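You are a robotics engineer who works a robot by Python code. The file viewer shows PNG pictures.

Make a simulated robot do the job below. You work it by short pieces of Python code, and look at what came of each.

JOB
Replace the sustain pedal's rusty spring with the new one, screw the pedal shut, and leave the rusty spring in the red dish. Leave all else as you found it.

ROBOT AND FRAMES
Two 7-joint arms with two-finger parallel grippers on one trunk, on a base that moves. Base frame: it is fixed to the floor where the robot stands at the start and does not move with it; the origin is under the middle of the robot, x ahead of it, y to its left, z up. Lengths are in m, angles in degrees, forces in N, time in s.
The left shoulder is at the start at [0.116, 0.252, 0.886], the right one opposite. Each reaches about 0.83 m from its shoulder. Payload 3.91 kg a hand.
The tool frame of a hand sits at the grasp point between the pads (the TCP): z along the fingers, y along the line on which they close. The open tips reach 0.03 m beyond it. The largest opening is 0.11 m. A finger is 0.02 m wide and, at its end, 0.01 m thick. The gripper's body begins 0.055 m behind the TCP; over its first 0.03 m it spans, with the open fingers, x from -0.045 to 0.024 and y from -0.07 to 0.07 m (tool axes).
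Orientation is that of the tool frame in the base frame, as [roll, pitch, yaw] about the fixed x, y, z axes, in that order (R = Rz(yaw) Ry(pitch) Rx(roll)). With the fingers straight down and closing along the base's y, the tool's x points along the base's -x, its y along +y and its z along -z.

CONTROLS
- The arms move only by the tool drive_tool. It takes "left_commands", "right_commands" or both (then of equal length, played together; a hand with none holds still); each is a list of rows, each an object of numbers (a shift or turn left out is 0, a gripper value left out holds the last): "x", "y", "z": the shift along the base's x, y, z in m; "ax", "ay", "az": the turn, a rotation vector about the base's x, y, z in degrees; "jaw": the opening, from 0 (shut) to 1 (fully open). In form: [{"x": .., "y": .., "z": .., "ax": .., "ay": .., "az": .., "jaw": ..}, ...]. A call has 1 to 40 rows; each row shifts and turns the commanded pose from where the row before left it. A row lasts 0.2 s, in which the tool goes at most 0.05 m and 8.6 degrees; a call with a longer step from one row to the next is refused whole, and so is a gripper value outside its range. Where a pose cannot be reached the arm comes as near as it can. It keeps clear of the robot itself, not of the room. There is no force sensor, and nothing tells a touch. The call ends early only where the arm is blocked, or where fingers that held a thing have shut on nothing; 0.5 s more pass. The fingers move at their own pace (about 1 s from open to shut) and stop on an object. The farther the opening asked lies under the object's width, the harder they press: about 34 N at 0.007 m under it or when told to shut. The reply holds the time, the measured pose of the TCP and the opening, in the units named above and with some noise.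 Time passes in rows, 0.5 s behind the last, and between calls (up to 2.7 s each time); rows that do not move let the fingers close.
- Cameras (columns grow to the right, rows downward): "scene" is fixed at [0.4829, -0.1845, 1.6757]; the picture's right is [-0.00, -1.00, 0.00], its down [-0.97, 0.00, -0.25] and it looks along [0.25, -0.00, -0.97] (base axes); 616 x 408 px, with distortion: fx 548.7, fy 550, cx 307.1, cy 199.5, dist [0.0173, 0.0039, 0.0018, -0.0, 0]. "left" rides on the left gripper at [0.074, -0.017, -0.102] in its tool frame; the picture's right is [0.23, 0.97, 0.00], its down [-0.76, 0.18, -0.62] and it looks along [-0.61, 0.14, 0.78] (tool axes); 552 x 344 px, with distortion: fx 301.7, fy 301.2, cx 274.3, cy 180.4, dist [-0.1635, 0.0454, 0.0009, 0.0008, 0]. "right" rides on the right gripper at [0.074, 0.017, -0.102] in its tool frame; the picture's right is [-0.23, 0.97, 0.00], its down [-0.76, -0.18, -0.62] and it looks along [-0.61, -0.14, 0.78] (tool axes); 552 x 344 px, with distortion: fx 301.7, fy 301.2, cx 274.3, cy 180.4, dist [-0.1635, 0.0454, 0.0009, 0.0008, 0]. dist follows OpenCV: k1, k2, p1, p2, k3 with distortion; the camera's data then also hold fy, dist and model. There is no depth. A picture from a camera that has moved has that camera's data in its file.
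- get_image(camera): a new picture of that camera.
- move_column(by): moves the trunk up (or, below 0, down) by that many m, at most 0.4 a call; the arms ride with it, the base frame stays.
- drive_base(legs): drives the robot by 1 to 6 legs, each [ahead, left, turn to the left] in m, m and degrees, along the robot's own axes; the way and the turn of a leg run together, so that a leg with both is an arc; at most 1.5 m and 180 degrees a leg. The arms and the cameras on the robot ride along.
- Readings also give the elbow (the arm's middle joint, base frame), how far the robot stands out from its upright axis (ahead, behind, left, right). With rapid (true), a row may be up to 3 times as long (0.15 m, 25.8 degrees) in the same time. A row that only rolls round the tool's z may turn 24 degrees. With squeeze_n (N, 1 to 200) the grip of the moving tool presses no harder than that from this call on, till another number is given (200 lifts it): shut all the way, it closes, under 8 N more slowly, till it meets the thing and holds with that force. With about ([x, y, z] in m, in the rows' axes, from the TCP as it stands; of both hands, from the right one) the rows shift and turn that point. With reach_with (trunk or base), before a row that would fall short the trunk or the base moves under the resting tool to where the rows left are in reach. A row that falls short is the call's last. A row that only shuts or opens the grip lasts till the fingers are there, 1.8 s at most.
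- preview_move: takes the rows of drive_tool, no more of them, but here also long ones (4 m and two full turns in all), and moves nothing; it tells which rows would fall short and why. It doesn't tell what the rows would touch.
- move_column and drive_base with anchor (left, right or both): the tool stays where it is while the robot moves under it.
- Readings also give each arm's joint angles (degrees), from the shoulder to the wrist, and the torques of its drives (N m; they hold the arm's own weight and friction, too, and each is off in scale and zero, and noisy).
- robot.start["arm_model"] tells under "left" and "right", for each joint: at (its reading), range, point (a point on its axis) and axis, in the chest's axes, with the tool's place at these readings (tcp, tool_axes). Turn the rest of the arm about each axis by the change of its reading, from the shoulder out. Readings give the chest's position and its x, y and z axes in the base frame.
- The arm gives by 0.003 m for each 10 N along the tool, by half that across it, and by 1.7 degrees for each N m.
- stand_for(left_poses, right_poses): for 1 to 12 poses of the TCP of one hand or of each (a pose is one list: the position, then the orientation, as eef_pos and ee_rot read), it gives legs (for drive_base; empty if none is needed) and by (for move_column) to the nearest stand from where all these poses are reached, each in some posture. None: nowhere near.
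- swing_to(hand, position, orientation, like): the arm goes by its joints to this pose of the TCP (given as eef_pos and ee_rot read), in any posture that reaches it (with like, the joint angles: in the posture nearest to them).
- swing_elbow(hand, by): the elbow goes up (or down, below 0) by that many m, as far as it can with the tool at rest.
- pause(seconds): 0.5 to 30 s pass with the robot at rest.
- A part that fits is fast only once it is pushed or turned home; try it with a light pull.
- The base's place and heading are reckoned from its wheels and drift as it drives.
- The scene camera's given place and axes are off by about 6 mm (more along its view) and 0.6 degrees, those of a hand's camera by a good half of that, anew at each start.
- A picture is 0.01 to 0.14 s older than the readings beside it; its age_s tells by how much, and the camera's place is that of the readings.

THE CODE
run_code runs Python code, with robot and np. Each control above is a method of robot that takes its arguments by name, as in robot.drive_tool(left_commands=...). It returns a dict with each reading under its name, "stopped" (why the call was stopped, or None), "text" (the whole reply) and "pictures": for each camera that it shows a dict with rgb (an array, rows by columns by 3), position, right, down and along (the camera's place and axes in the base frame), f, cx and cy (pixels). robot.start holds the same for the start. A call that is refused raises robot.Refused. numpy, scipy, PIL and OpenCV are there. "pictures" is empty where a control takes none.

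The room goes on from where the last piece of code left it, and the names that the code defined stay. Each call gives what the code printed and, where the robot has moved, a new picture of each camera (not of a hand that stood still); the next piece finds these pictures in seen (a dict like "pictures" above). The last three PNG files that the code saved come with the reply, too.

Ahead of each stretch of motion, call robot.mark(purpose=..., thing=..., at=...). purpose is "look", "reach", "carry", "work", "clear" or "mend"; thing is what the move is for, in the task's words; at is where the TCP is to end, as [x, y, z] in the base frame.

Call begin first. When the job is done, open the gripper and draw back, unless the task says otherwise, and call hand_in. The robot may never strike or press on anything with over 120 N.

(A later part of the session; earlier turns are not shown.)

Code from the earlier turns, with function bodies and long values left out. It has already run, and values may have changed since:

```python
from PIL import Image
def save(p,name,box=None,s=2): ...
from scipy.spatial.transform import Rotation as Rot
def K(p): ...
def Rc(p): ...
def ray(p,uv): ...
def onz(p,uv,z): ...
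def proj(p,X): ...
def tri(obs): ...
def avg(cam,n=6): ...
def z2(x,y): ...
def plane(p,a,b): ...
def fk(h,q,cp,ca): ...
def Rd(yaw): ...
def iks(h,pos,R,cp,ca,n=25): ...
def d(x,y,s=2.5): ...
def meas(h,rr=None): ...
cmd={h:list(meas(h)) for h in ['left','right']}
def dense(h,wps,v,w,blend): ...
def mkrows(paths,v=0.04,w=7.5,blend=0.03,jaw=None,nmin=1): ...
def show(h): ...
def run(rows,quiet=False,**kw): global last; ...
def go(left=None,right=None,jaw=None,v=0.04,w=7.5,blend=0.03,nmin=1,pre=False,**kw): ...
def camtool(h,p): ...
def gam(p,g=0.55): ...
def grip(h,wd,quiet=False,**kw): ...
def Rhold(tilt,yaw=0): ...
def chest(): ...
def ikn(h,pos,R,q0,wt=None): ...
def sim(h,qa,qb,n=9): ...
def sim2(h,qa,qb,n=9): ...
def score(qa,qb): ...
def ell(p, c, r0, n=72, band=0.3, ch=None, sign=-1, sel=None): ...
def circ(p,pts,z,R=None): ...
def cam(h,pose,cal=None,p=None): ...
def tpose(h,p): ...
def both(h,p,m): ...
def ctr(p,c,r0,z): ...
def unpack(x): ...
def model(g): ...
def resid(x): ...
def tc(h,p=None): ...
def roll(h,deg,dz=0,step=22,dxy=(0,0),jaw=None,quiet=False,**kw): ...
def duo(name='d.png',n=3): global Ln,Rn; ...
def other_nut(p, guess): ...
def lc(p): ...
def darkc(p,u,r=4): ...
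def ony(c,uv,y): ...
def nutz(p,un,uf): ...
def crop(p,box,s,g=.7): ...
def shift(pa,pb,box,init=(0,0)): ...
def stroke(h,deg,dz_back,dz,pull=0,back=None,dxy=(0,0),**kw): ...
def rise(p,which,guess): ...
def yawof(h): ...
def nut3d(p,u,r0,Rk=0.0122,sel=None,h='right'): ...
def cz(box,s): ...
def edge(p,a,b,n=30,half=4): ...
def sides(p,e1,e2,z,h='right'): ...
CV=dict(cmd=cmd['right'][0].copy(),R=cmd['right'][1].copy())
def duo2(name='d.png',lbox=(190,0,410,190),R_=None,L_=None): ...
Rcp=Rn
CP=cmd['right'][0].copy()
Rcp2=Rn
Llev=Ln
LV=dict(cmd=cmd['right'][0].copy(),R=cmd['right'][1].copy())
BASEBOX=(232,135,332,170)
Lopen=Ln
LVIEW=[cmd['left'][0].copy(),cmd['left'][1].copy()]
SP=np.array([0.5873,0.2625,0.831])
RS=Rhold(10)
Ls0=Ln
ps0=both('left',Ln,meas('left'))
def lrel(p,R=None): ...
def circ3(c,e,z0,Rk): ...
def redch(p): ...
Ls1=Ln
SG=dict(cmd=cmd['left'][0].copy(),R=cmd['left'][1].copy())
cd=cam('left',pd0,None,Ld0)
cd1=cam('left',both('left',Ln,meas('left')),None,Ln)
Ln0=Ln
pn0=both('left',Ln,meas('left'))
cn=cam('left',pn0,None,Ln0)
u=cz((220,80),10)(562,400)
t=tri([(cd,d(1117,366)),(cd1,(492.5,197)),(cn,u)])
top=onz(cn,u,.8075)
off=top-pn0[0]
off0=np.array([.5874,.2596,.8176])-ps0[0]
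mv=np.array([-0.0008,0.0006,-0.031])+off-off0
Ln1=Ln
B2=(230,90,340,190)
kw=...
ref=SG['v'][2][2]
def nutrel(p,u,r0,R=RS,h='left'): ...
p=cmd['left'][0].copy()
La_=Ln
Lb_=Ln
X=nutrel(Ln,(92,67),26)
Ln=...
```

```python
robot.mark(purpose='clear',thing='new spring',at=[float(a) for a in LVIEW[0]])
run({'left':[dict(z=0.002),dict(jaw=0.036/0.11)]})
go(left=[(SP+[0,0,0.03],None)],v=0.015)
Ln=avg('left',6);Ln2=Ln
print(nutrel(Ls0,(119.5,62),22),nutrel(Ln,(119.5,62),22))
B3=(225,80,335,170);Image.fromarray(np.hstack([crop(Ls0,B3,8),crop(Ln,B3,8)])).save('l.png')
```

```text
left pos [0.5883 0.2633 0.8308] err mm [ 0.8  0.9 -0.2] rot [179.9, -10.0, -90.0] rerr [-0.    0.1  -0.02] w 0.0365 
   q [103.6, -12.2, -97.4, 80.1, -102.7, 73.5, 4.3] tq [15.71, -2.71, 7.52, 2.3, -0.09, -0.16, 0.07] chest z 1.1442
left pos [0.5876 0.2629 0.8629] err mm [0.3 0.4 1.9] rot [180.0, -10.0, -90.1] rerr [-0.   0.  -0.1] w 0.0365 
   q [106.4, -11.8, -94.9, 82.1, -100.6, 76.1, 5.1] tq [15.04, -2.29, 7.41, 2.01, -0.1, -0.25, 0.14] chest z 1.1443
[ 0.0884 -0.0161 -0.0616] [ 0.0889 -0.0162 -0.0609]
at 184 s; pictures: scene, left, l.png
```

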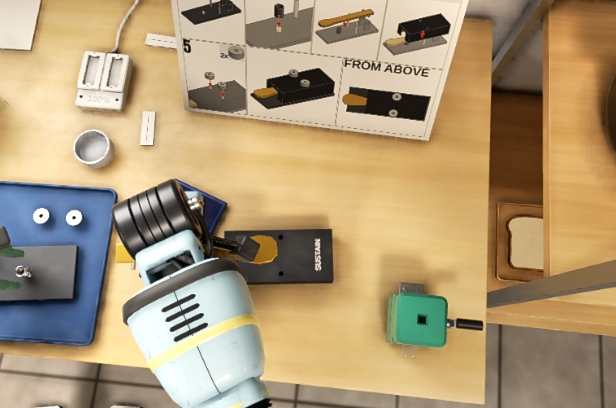

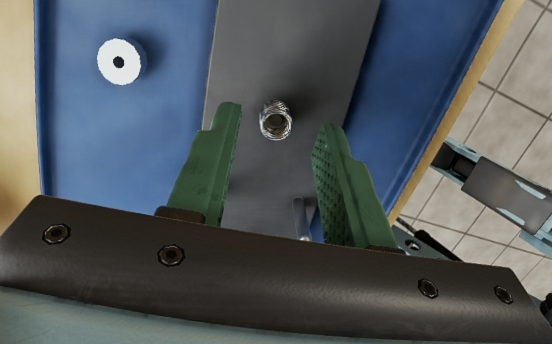

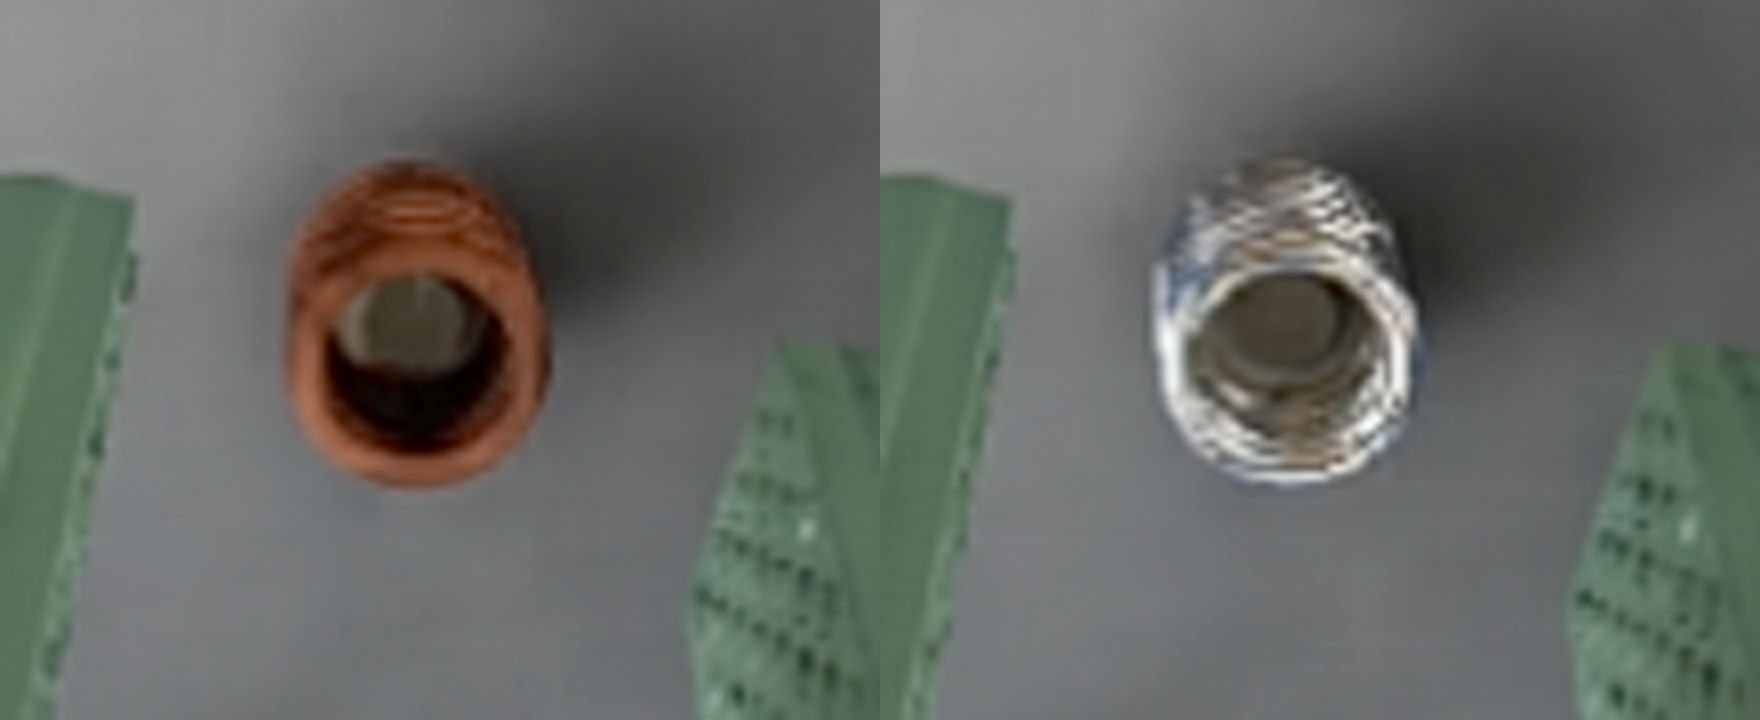

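```python
rows=mkrows({'left':[(SP+[0,0.003,0.08],RS,0.03),([0.595,0.36,0.915],Rhold(30)),(LVIEW[0],LVIEW[1])]},blend=0.025)
for i,r_ in enumerate(rows['left']):
    if i>=3: r_['jaw']=1.0
print(robot.preview_move(left_commands=rows['left'])['text'])
run(rows)
Ln=avg('left',8);Lopen2=Ln
Image.fromarray(np.hstack([crop(Lopen,(240,30,340,110),8),crop(Ln,(240,30,340,110),8)])).save('l.png')
print('base',shift(Lopen,Ln,BASEBOX),'nuts',shift(Lopen,Ln,(203,24,238,64)),'cup',shift(Lopen,Ln,(120,2,172,35)),'stud',shift(Lopen,Ln,(312,52,332,76)))
robot.mark(purpose='carry',thing='pedal lever',at=[float(a) for a in LV['cmd']])
kw=dict(right=[([0.59,0.2,0.918],None),(LV['cmd']+[0,0,0.07],None),(LV['cmd']+[0,0,0.017],None,0.02)],blend=0.015)
go(pre=True,**kw)
```

```text
every row is in reach
left pos [0.6094 0.5225 0.901 ] err mm [-0.5  0.7 -0.6] rot [178.9, -77.8, -89.0] rerr [-0.    0.19  0.12] w 0.1101 
   q [64.0, 52.6, -61.7, 116.1, -52.6, 35.1, -74.9] tq [11.92, 4.87, 6.59, 5.07, 0.37, -0.26, 0.16] chest z 1.1445
base [-0.9469 -0.348 ] nuts [-0.3983 -0.6617] cup [-0.2283 -1.1434] stud [-0.5523 -0.4034]
13 rows: every row is in reach
at 188 s; pictures: scene, left, l.png
```

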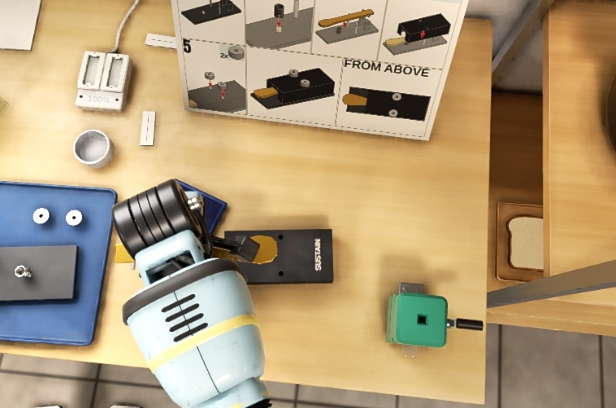

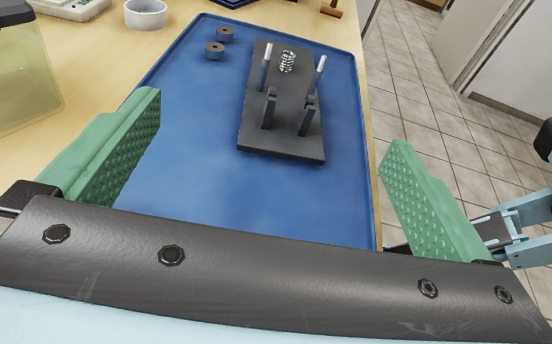

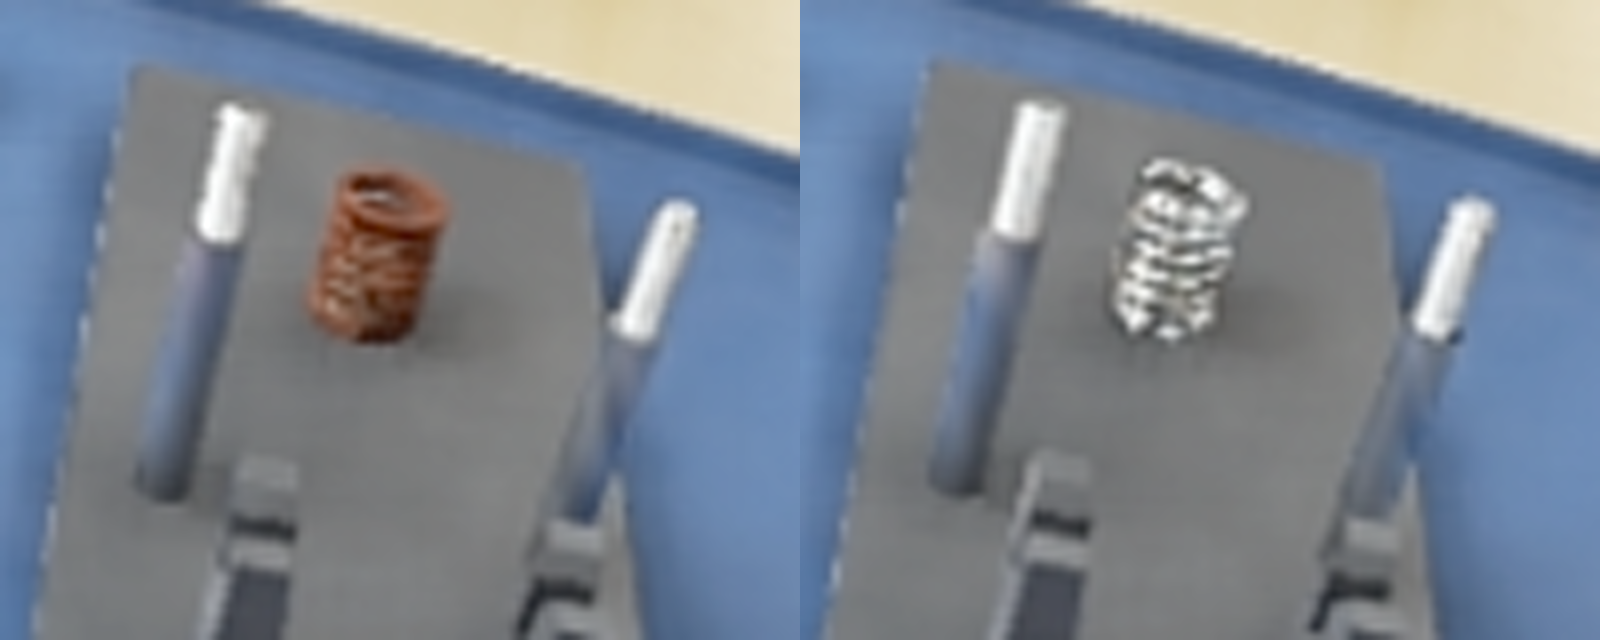

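```python
go(**kw)
Rn=avg('right',6);Ln=avg('left',6)
def nr(p,dz,R=None,base=None):
    R=LV['R'] if R is None else R;base=LV['cmd'] if base is None else base
    c=cam('right',(np.zeros(3),R),None,p);X=np.array([.6767,.2461,.8005])-base-[0,0,dz];u=proj(c,X)[0];r0=np.linalg.norm(proj(c,X+[.0122,0,0])[0]-u)*.5+np.linalg.norm(proj(c,X+[0,.0122,0])[0]-u)*.5
    return nutrel(p,u,r0,R,'right')
for v in LV['v']: print(v[0],nr(v[2],v[0]))
print('now',nr(Rn,.017),'lever in hand',shift(LV['v'][2][2],Rn,(210,35,288,62)))
ref=LV['v'][2][3]
print('axleL',shift(ref,Ln,(268,81,285,94)),'axleR',shift(ref,Ln,(311,90,325,101)),'end',shift(ref,Ln,(280,98,317,116)),'cradle',shift(ref,Ln,(260,110,278,133)),'base',shift(ref,Ln,BASEBOX))
Image.fromarray(np.hstack([crop(ref,(245,40,345,145),8),crop(Ln,(245,40,345,145),8)])).save('l.png')
```

```text
right pos [0.5862 0.2801 0.8574] err mm [-0.3  0.1  0.4] rot [-179.9, -0.2, -89.2] rerr [-0.2 -0.1  0. ] w 0.0256 
   q [-52.5, 139.9, 60.2, 127.1, 82.3, -67.0, -4.6] tq [19.83, 0.38, 6.45, 1.22, 0.26, -0.16, -0.12] chest z 1.144
0 [ 0.0888 -0.0334 -0.0391]
0.004 [ 0.0895 -0.0331 -0.0424]
0.017 [ 0.0894 -0.0342 -0.0556]
now [ 0.0888 -0.0336 -0.0562] lever in hand [ 0.1496 -0.1745]
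axleL [-1.2415 -2.008 ] axleR [-0.9812 -1.609 ] end [-0.9445 -1.7943] cradle [-0.5691 -0.6338] base [-0.7301 -0.5265]
at 191 s; pictures: scene, right, l.png
```

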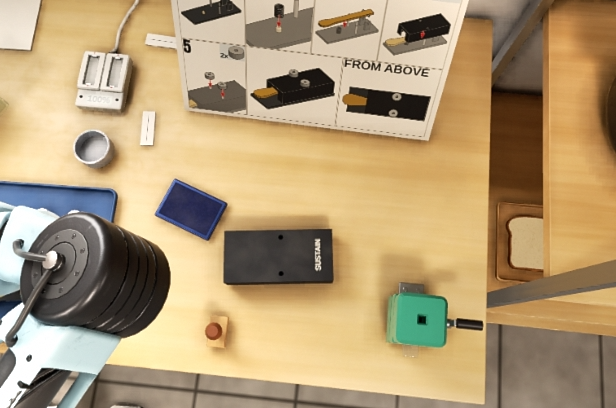

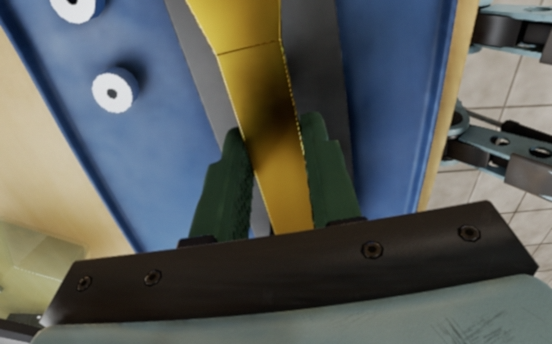

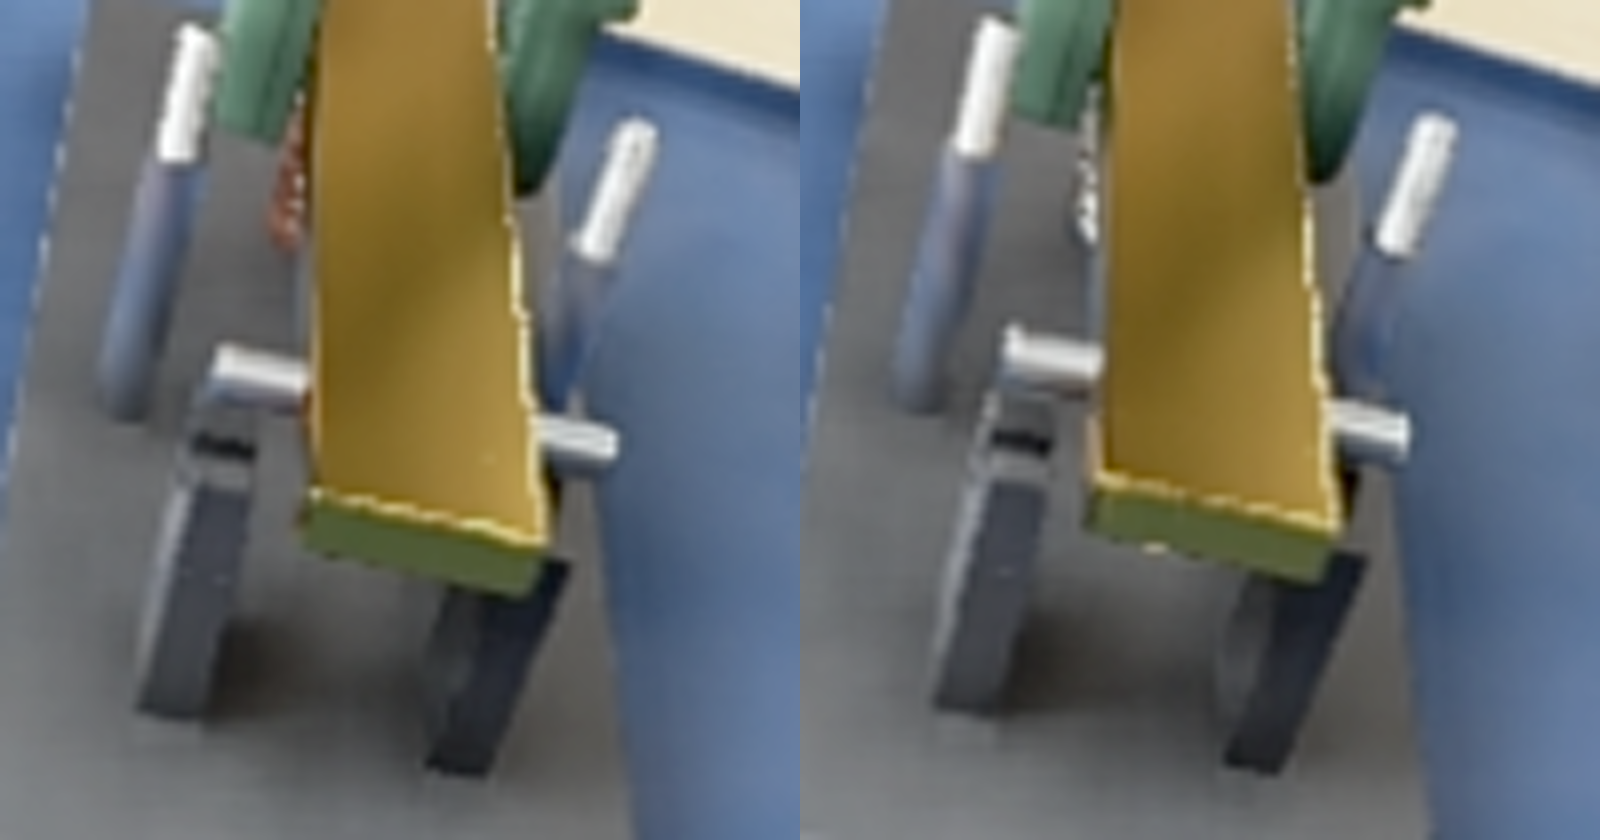

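```python
p=cmd['right'][0].copy()
go(right=[(p+[0,0,-0.012],None)],v=0.004)
Rn=avg('right',3);Ln=avg('left',3);sh=shift(LV['v'][2][2],Rn,(210,35,288,62));print(nr(Rn,.005),sh,'end',shift(LV['v'][1][3],Ln,(276,110,312,128)))
if abs(sh).max()<0.6:
    go(right=[(p+[0,0,-0.0182],None)],v=0.0025)
    Rn=avg('right',4);Ln=avg('left',6);print(nr(Rn,0),shift(LV['v'][2][2],Rn,(210,35,288,62)))
ref=LV['v'][0][3];print('end',shift(ref,Ln,(274,113,310,130)),'cradle',shift(ref,Ln,(260,110,275,133)))
Image.fromarray(np.hstack([crop(ref,(245,10,345,145),8),crop(Ln,(245,10,345,145),8)])).save('l.png')
```

```text
right pos [0.5871 0.2798 0.8463] err mm [ 0.6 -0.2  1.3] rot [-179.9, -0.1, -89.2] rerr [-0.1 -0.1  0. ] w 0.0256 
   q [-53.7, 140.5, 59.2, 126.5, 80.5, -65.9, -4.1] tq [19.28, 0.72, 6.36, 1.08, 0.08, -0.15, -0.04] chest z 1.144
[ 0.0891 -0.0336 -0.0446] [ 0.2361 -0.2022] end [-0.5302 -2.1343]
right pos [0.5853 0.2796 0.8391] err mm [-1.2 -0.4  0.3] rot [-179.9, -0.1, -89.2] rerr [-0.1 -0.1  0. ] w 0.0256 
   q [-54.3, 140.7, 58.7, 126.1, 79.8, -65.4, -3.9] tq [18.99, 0.1, 5.75, 1.38, 0.18, -0.09, -0.1] chest z 1.1441
[ 0.0894 -0.0334 -0.0391] [ 0.1127 -0.1924]
end [-0.3554 -0.4118] cradle [-0.9065 -0.5635]
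at 193 s; pictures: scene, right, l.png
```

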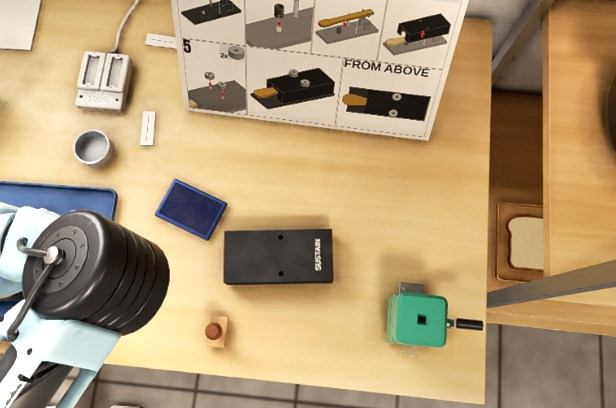

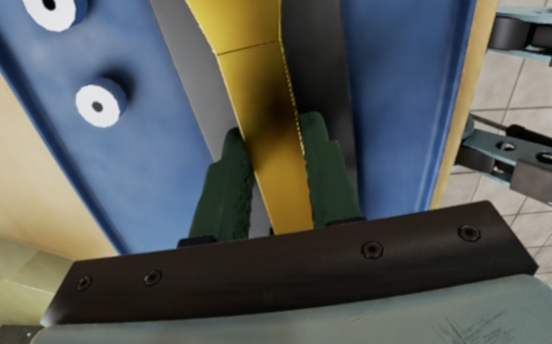

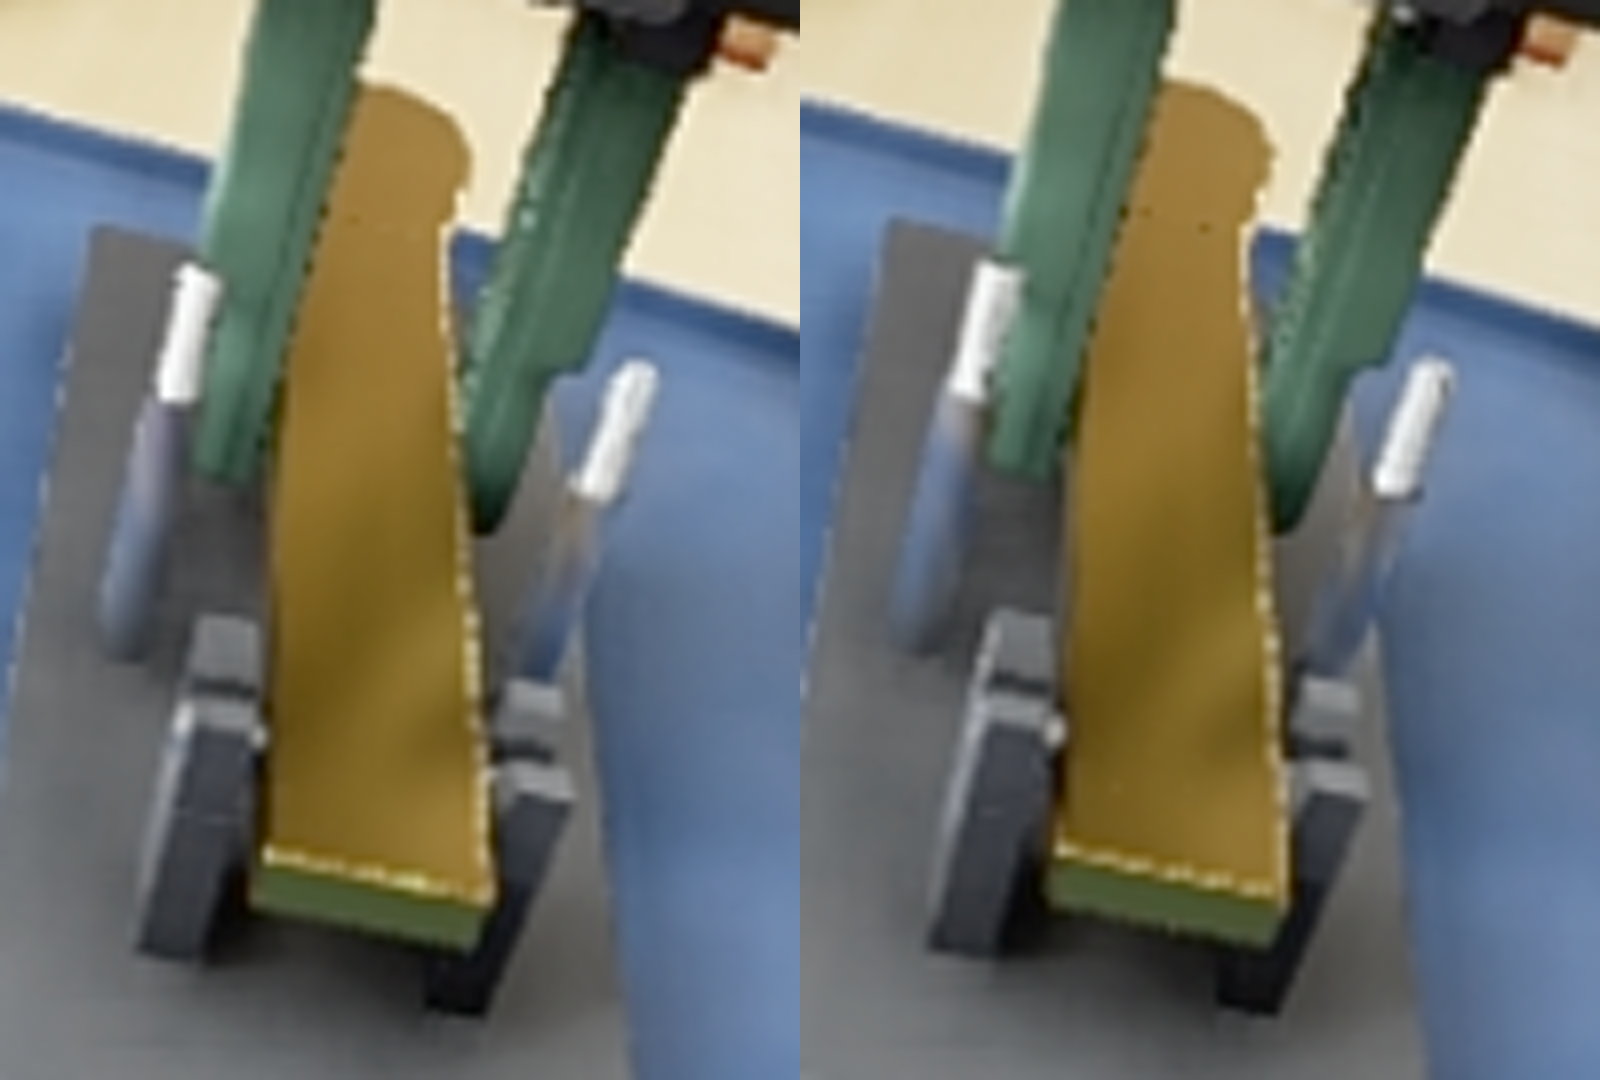

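```python
robot.mark(purpose='work',thing='pedal lever (press home)',at=[float(a) for a in LV['cmd']])
run({'right':[dict(z=-0.0015)]})
Rn=avg('right',3);print(nr(Rn,0),shift(LV['v'][2][2],Rn,(210,35,288,62)))
robot.mark(purpose='clear',thing='pedal lever',at=[0.587,0.28,0.9])
grip('right',0.044)
robot.mark(purpose='reach',thing='pedal cover',at=[float(a) for a in CP])
p=cmd['right'][0].copy()
rows=mkrows({'right':[(p+[0,0,0.06],None,0.025),([0.588,0.24,0.91],None),(CP+[0,0,0.08],None),(CP+[0,0,0.045],None,0.02)]},blend=0.02)
for i,r_ in enumerate(rows['right']):
    if i>=5: r_['jaw']=0.098/0.11
run(rows)
Rn=avg('right',4);Ln=avg('left',6);Llev2=Ln
print('end',shift(Llev,Ln,(274,113,310,130)),'cradle',shift(Llev,Ln,(260,110,275,133)),'tip',shift(Llev,Ln,(272,15,308,40)),'stud',shift(Llev,Ln,(312,52,332,76)))
Image.fromarray(np.hstack([crop(Llev,(245,10,345,145),7),crop(Ln,(245,10,345,145),7)])).save('l.png')
```

```text
right pos [0.5854 0.2797 0.839 ] err mm [-1.1 -0.3  1.7] rot [-180.0, -0.1, -89.2] rerr [-0.1 -0.   0. ] w 0.0256 
   q [-54.3, 140.8, 58.7, 125.9, 80.0, -65.4, -4.2] tq [16.99, 0.8, 4.92, 0.14, -0.31, 0.18, -0.07] chest z 1.1457
[ 0.0893 -0.0335 -0.039 ] [ 0.1315 -0.1866]
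right pos [0.5873 0.2799 0.8361] err mm [ 0.8 -0.1 -1.2] rot [-180.0, -0.1, -89.2] rerr [-0.1 -0.   0. ] w 0.0446 
   q [-54.6, 140.9, 58.4, 125.8, 79.5, -65.2, -4.0] tq [18.3, 0.33, 5.8, 1.59, 0.15, -0.17, -0.01] chest z 1.1444
right pos [ 0.6046 -0.1409  0.8657] err mm [-0.4 -0.9 -0.6] rot [-179.8, 0.1, -89.0] rerr [ 0.1 -0.2  0.2] w 0.0978 
   q [-34.0, 92.0, 46.1, 93.1, 90.3, -75.0, -86.6] tq [10.49, 11.42, 7.17, 0.47, 0.17, -0.09, -0.01] chest z 1.1449
end [-0.1391 -0.5246] cradle [-0.7782 -0.6501] tip [ 0.4578 -0.7182] stud [-0.209  -0.9771]
at 198 s; pictures: scene, right, l.png
```

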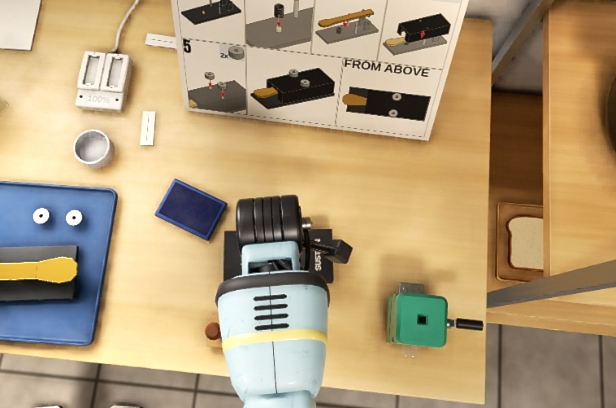

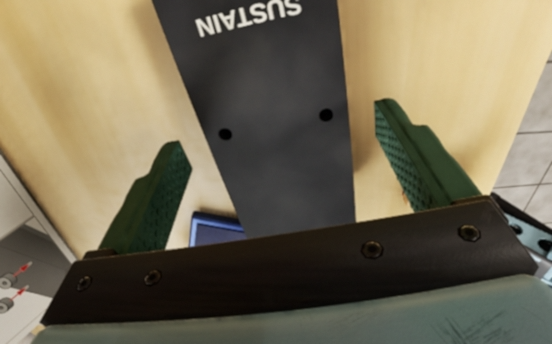

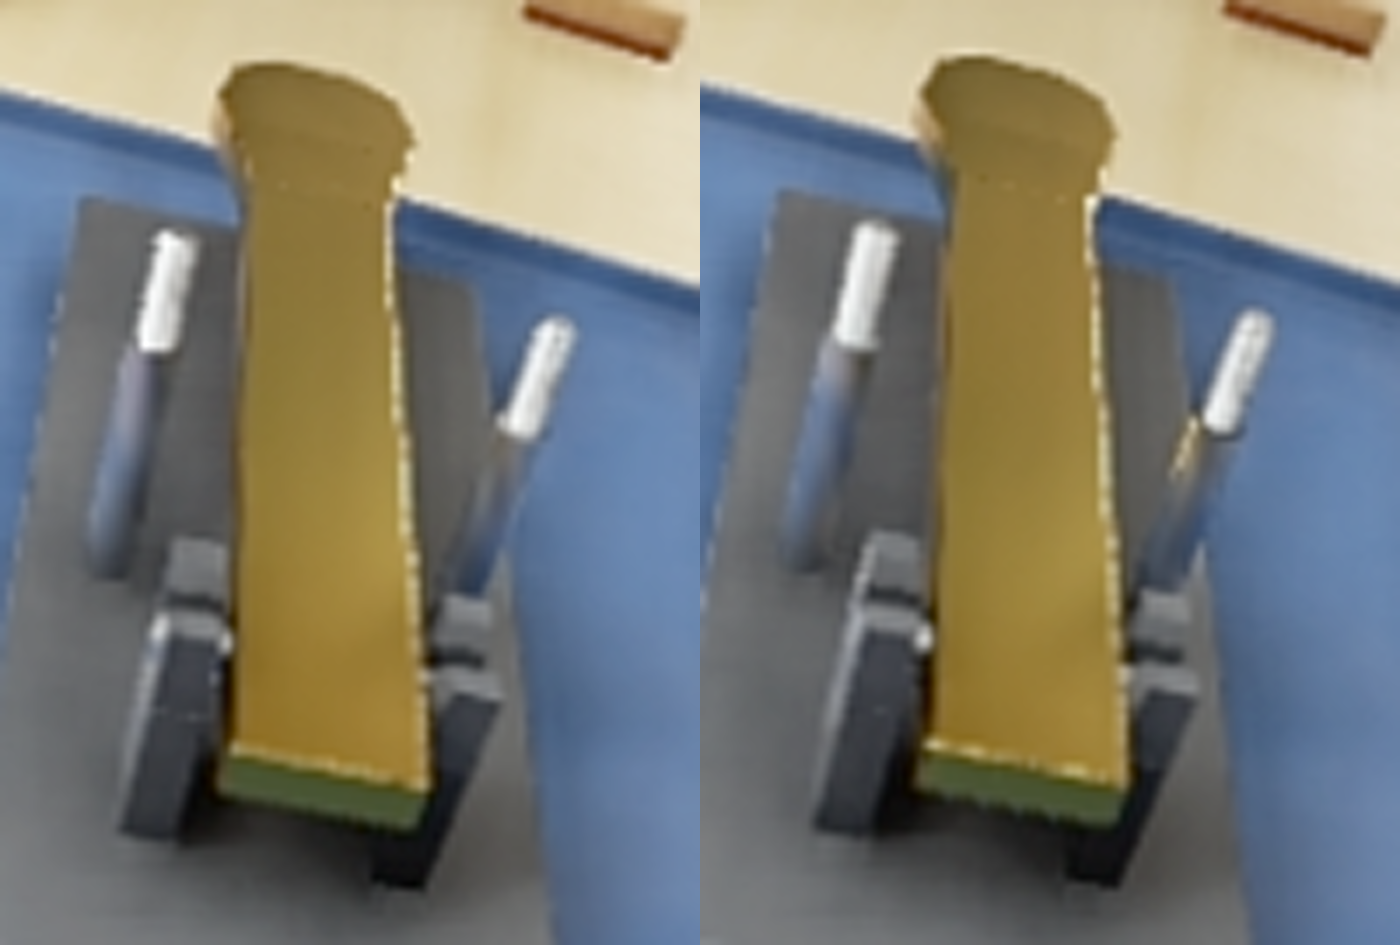

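```python
def holes(p,u1,u2,r0=8):
    c=tc('right',p);us=[]
    for u in [u1,u2]:
        u=np.array(u,float)
        for it in range(3):
            e=ell(p,u,r0,band=.45,sign=1);x=circ(c,e,0.)[0];u=proj(c,[x[0],x[1],0])[0]
        us.append((np.array([x[0],x[1],0]),x[2]))
    o=c['position'];k=.0550/np.linalg.norm(us[0][0]-us[1][0]);A,B=[o+(a[0]-o)*k for a in us]
    return (A+B)/2,round(np.degrees(np.arctan2((B-A)[0],(B-A)[1])),2),round(us[0][1]*k,4),round(us[1][1]*k,4)
h0=holes(Rcp,(213,188),(343,165));h1=holes(Rn,(225,134),(326,115),7);print(h0,h1,holes(Rcp2,(212,185),(341,162)),holes(CV['v'][2][2],(213,188),(343,165)),sep='\n')
mv=cmd['right'][1]@(h1[0]-h0[0]);print(mv)
p=cmd['right'][0].copy()
go(right=[(p+mv,None)],v=0.015)
grip('right',0,squeeze_n=200)
Rn=avg('right',6);Rc3=Rn;print(holes(Rn,(213,188),(343,165)),shift(Rcp,Rn,(160,8,320,72)),shift(Rcp,Rn,(200,178,226,200)),shift(Rcp,Rn,(330,154,356,178)))
```

```text
(array([-0.0001, -0.0002, -0.0038]), np.float64(-0.37), np.float64(0.0037), np.float64(0.0037))
(array([ 0.0003, -0.0009,  0.042 ]), np.float64(-0.64), np.float64(0.0035), np.float64(0.0036))
(array([ 0.0003, -0.0008, -0.0019]), np.float64(-0.63), np.float64(0.0036), np.float64(0.0037))
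(array([-0.0002, -0.0002, -0.0036]), np.float64(-0.38), np.float64(0.0037), np.float64(0.0037))
[ 0.0007 -0.0004 -0.0458]
right pos [ 0.6056 -0.141   0.8194] err mm [-0.1 -0.6 -1.1] rot [-179.7, 0.1, -89.0] rerr [ 0.1 -0.3  0.2] w 0.0978 
   q [-39.3, 95.9, 41.2, 90.0, 92.8, -64.7, -87.0] tq [11.11, 8.97, 6.47, -0.61, 0.1, -0.12, -0.01] chest z 1.1448
right pos [ 0.6055 -0.141   0.8199] err mm [-0.2 -0.6 -0.6] rot [-179.7, 0.1, -89.2] rerr [ 0.1 -0.3 -0. ] w 0.0795 
   q [-39.2, 95.9, 41.2, 90.0, 92.8, -64.8, -87.0] tq [11.49, 9.07, 6.45, -0.22, 0.22, -0.17, -0.12] chest z 1.1448
(array([-0.0008, -0.0001, -0.0035]), np.float64(-0.66), np.float64(0.0036), np.float64(0.0037)) [1.4335 1.8278] [0.4951 0.3386] [0.1922 0.8731]
at 200 s; pictures: scene, right
```

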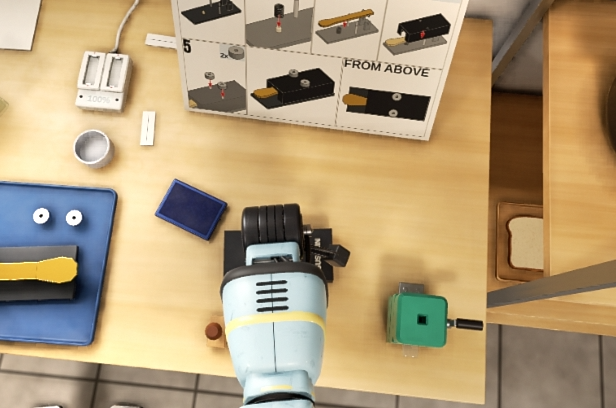

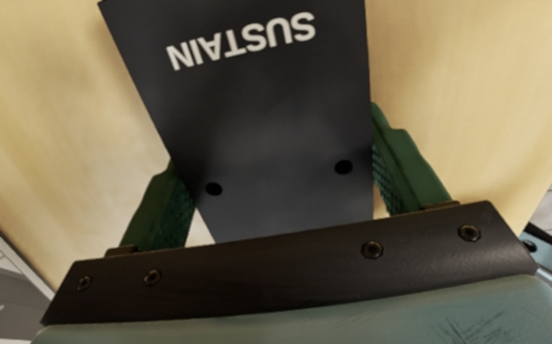

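```python
robot.mark(purpose='carry',thing='pedal cover',at=[float(a) for a in CV['cmd']])
p=cmd['right'][0].copy();T=CV['cmd']+[0,-0.0007,0]
kw=dict(right=[(p+[0,0,0.07],None,0.03),([0.59,0.12,0.92],None),(T+[0,0,0.082],None),(T+[0,0,0.045],None,0.02)],blend=0.012)
go(pre=True,**kw);go(**kw)
Rn=avg('right',4);Ln=avg('left',4);duo2('c1.png')
def nrc(p,dz): return nr(p,dz,CV['R'],CV['cmd'])
for v in CV['v'][:3]: print(v[0],nrc(v[2],v[0]))
print(holes(Rn,(213,188),(343,165)))
```

```text
18 rows: every row is in reach
right pos [0.588  0.3171 0.8819] err mm [ 1.7 -0.  -0.1] rot [-180.0, -0.2, -89.2] rerr [-0.2 -0.   0. ] w 0.0795 
   q [-48.3, 146.8, 61.4, 125.9, 88.2, -66.5, -1.2] tq [19.05, 0.63, 6.08, 0.45, 0.13, -0.06, 0.0] chest z 1.1439
0 [ 0.0899 -0.0692 -0.0362]
0.006 [ 0.0899 -0.0699 -0.0429]
0.018 [ 0.0894 -0.0691 -0.0548]
(array([ 0.0002,  0.    , -0.0038]), np.float64(0.39), np.float64(0.0036), np.float64(0.0045))
at 204 s; pictures: scene, right, c1.png
```

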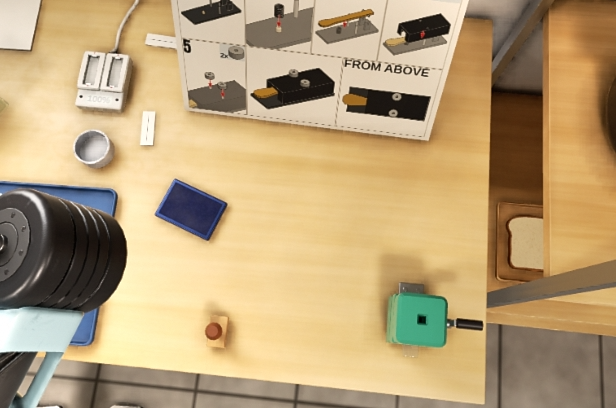

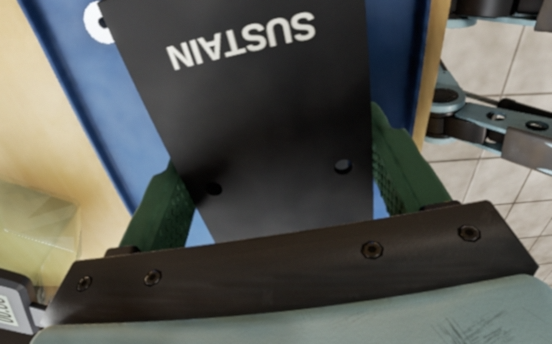

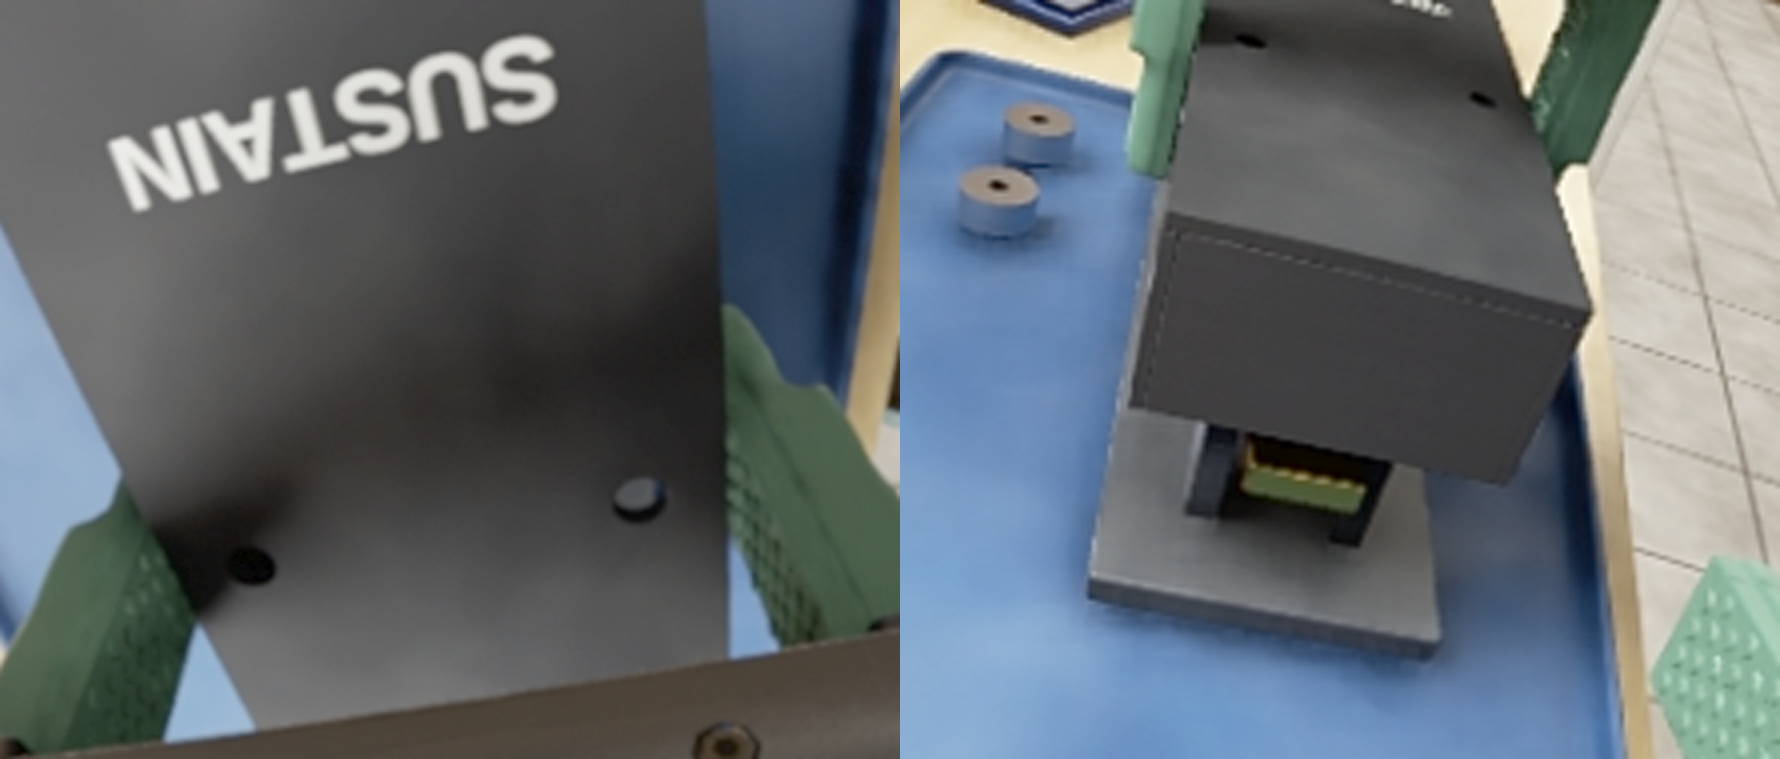

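```python
go(right=[(T+[0,0,0.02],None)],v=0.007)
Rn=avg('right',6);Ln=avg('left',6);duo2('c1.png')
print(nrc(Rn,.02),holes(Rn,(213,188),(343,165)),shift(Rc3,Rn,(160,8,320,72)))
ref=CV['v'][2][3]
for n,b in [('hole far',(265,33,280,43)),('hole near',(320,46,335,56)),('corner far',(244,78,262,96)),('corner near',(340,96,358,114)),('base',(232,140,332,170)),('nuts',(203,24,238,64))]: print(n,shift(ref,Ln,b,(0,-2)))
```

```text
right pos [0.5876 0.3169 0.8575] err mm [ 1.3 -0.2  0.5] rot [-180.0, -0.2, -89.2] rerr [-0.2 -0.   0. ] w 0.0795 
   q [-52.9, 146.9, 61.4, 124.8, 83.8, -66.5, -0.3] tq [19.09, 0.0, 6.03, 0.84, 0.12, -0.12, -0.16] chest z 1.1441
[ 0.0889 -0.0691 -0.056 ] (array([-0.0008, -0.0003, -0.0032]), np.float64(-0.72), np.float64(0.0037), np.float64(0.0037)) [-0.0587 -0.0755]
hole far [ 0.0143 -2.3351]
hole near [-0.331  -2.3514]
corner far [-1.3495 -2.3633]
corner near [-0.705  -1.6142]
base [-0.739 -0.716]
nuts [-0.4793 -1.2332]
at 206 s; pictures: scene, right, c1.png
```

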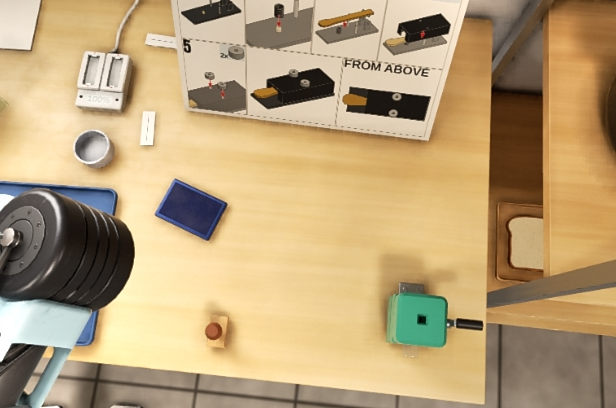

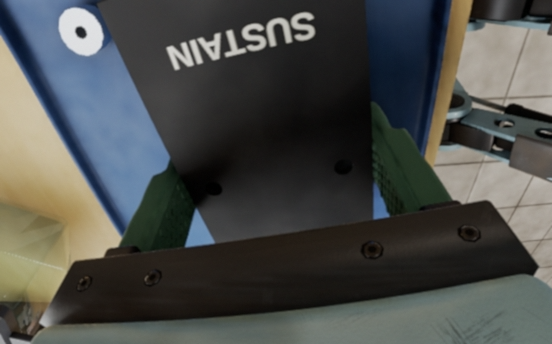

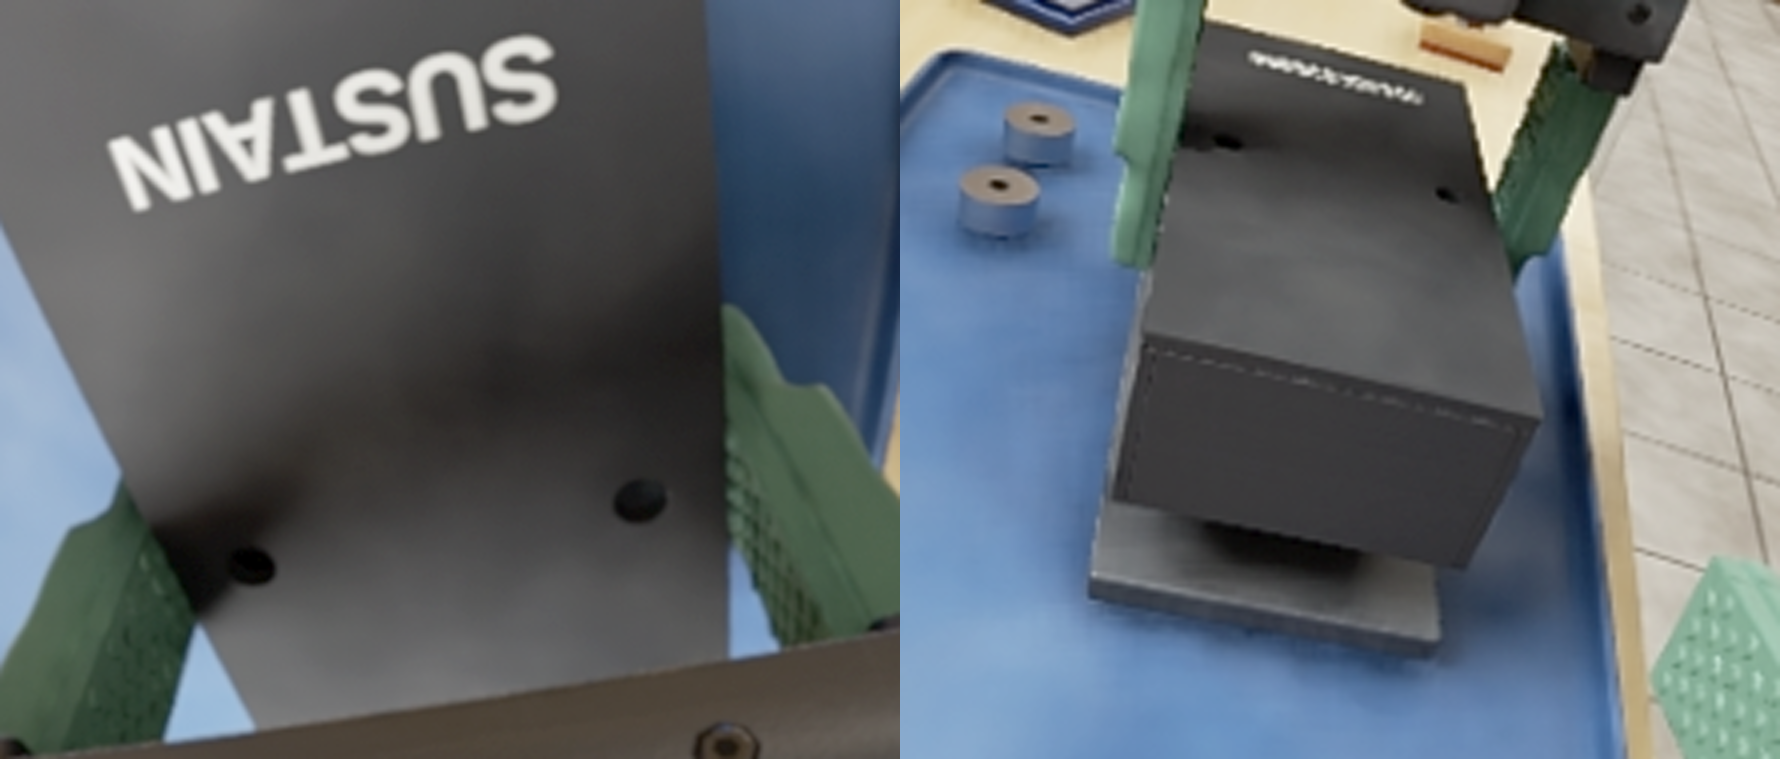

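```python
p=cmd['right'][0].copy();Rz=Rot.from_euler('z',0.3,degrees=True).as_matrix()@cmd['right'][1]
go(right=[(p+[-0.0007,-0.0003,-0.002],Rz),(p+[-0.0007,-0.0003,-0.008],None)],v=0.002,blend=0.0005)
Rn=avg('right',4);Ln=avg('left',4);duo2('c1.png');X=nrc(Rn,.012);print(X,shift(Rc3,Rn,(160,8,320,72)))
if X[2]>-0.0495:
    go(right=[(p+[-0.0007,-0.0003,-0.0213],None)],v=0.004)
    Rn=avg('right',4);Ln=avg('left',6);duo2('c2.png');print(nrc(Rn,0),shift(Rc3,Rn,(160,8,320,72)))
```

```text
right pos [0.5866 0.3164 0.8497] err mm [ 1.  -0.4  0.7] rot [-180.0, -0.3, -89.2] rerr [-0.3 -0.  -0.3] w 0.0795 
   q [-54.3, 146.8, 61.6, 124.6, 82.4, -66.7, 0.0] tq [19.11, -1.34, 5.55, 1.28, 0.04, -0.08, -0.16] chest z 1.1434
[ 0.0899 -0.0691 -0.0489] [-0.0586 -0.0753]
right pos [0.5851 0.3163 0.8364] err mm [-0.5 -0.5  0.7] rot [-179.6, 0.1, -89.2] rerr [ 0.11 -0.4  -0.3 ] w 0.0795 
   q [-57.0, 146.9, 61.6, 123.7, 79.8, -66.3, 0.3] tq [17.3, 0.72, 4.93, 1.09, 0.21, -0.26, 0.23] chest z 1.1454
[ 0.0902 -0.0696 -0.0363] [-0.0505 -0.0899]
at 209 s; pictures: scene, right, c1.png, c2.png
```

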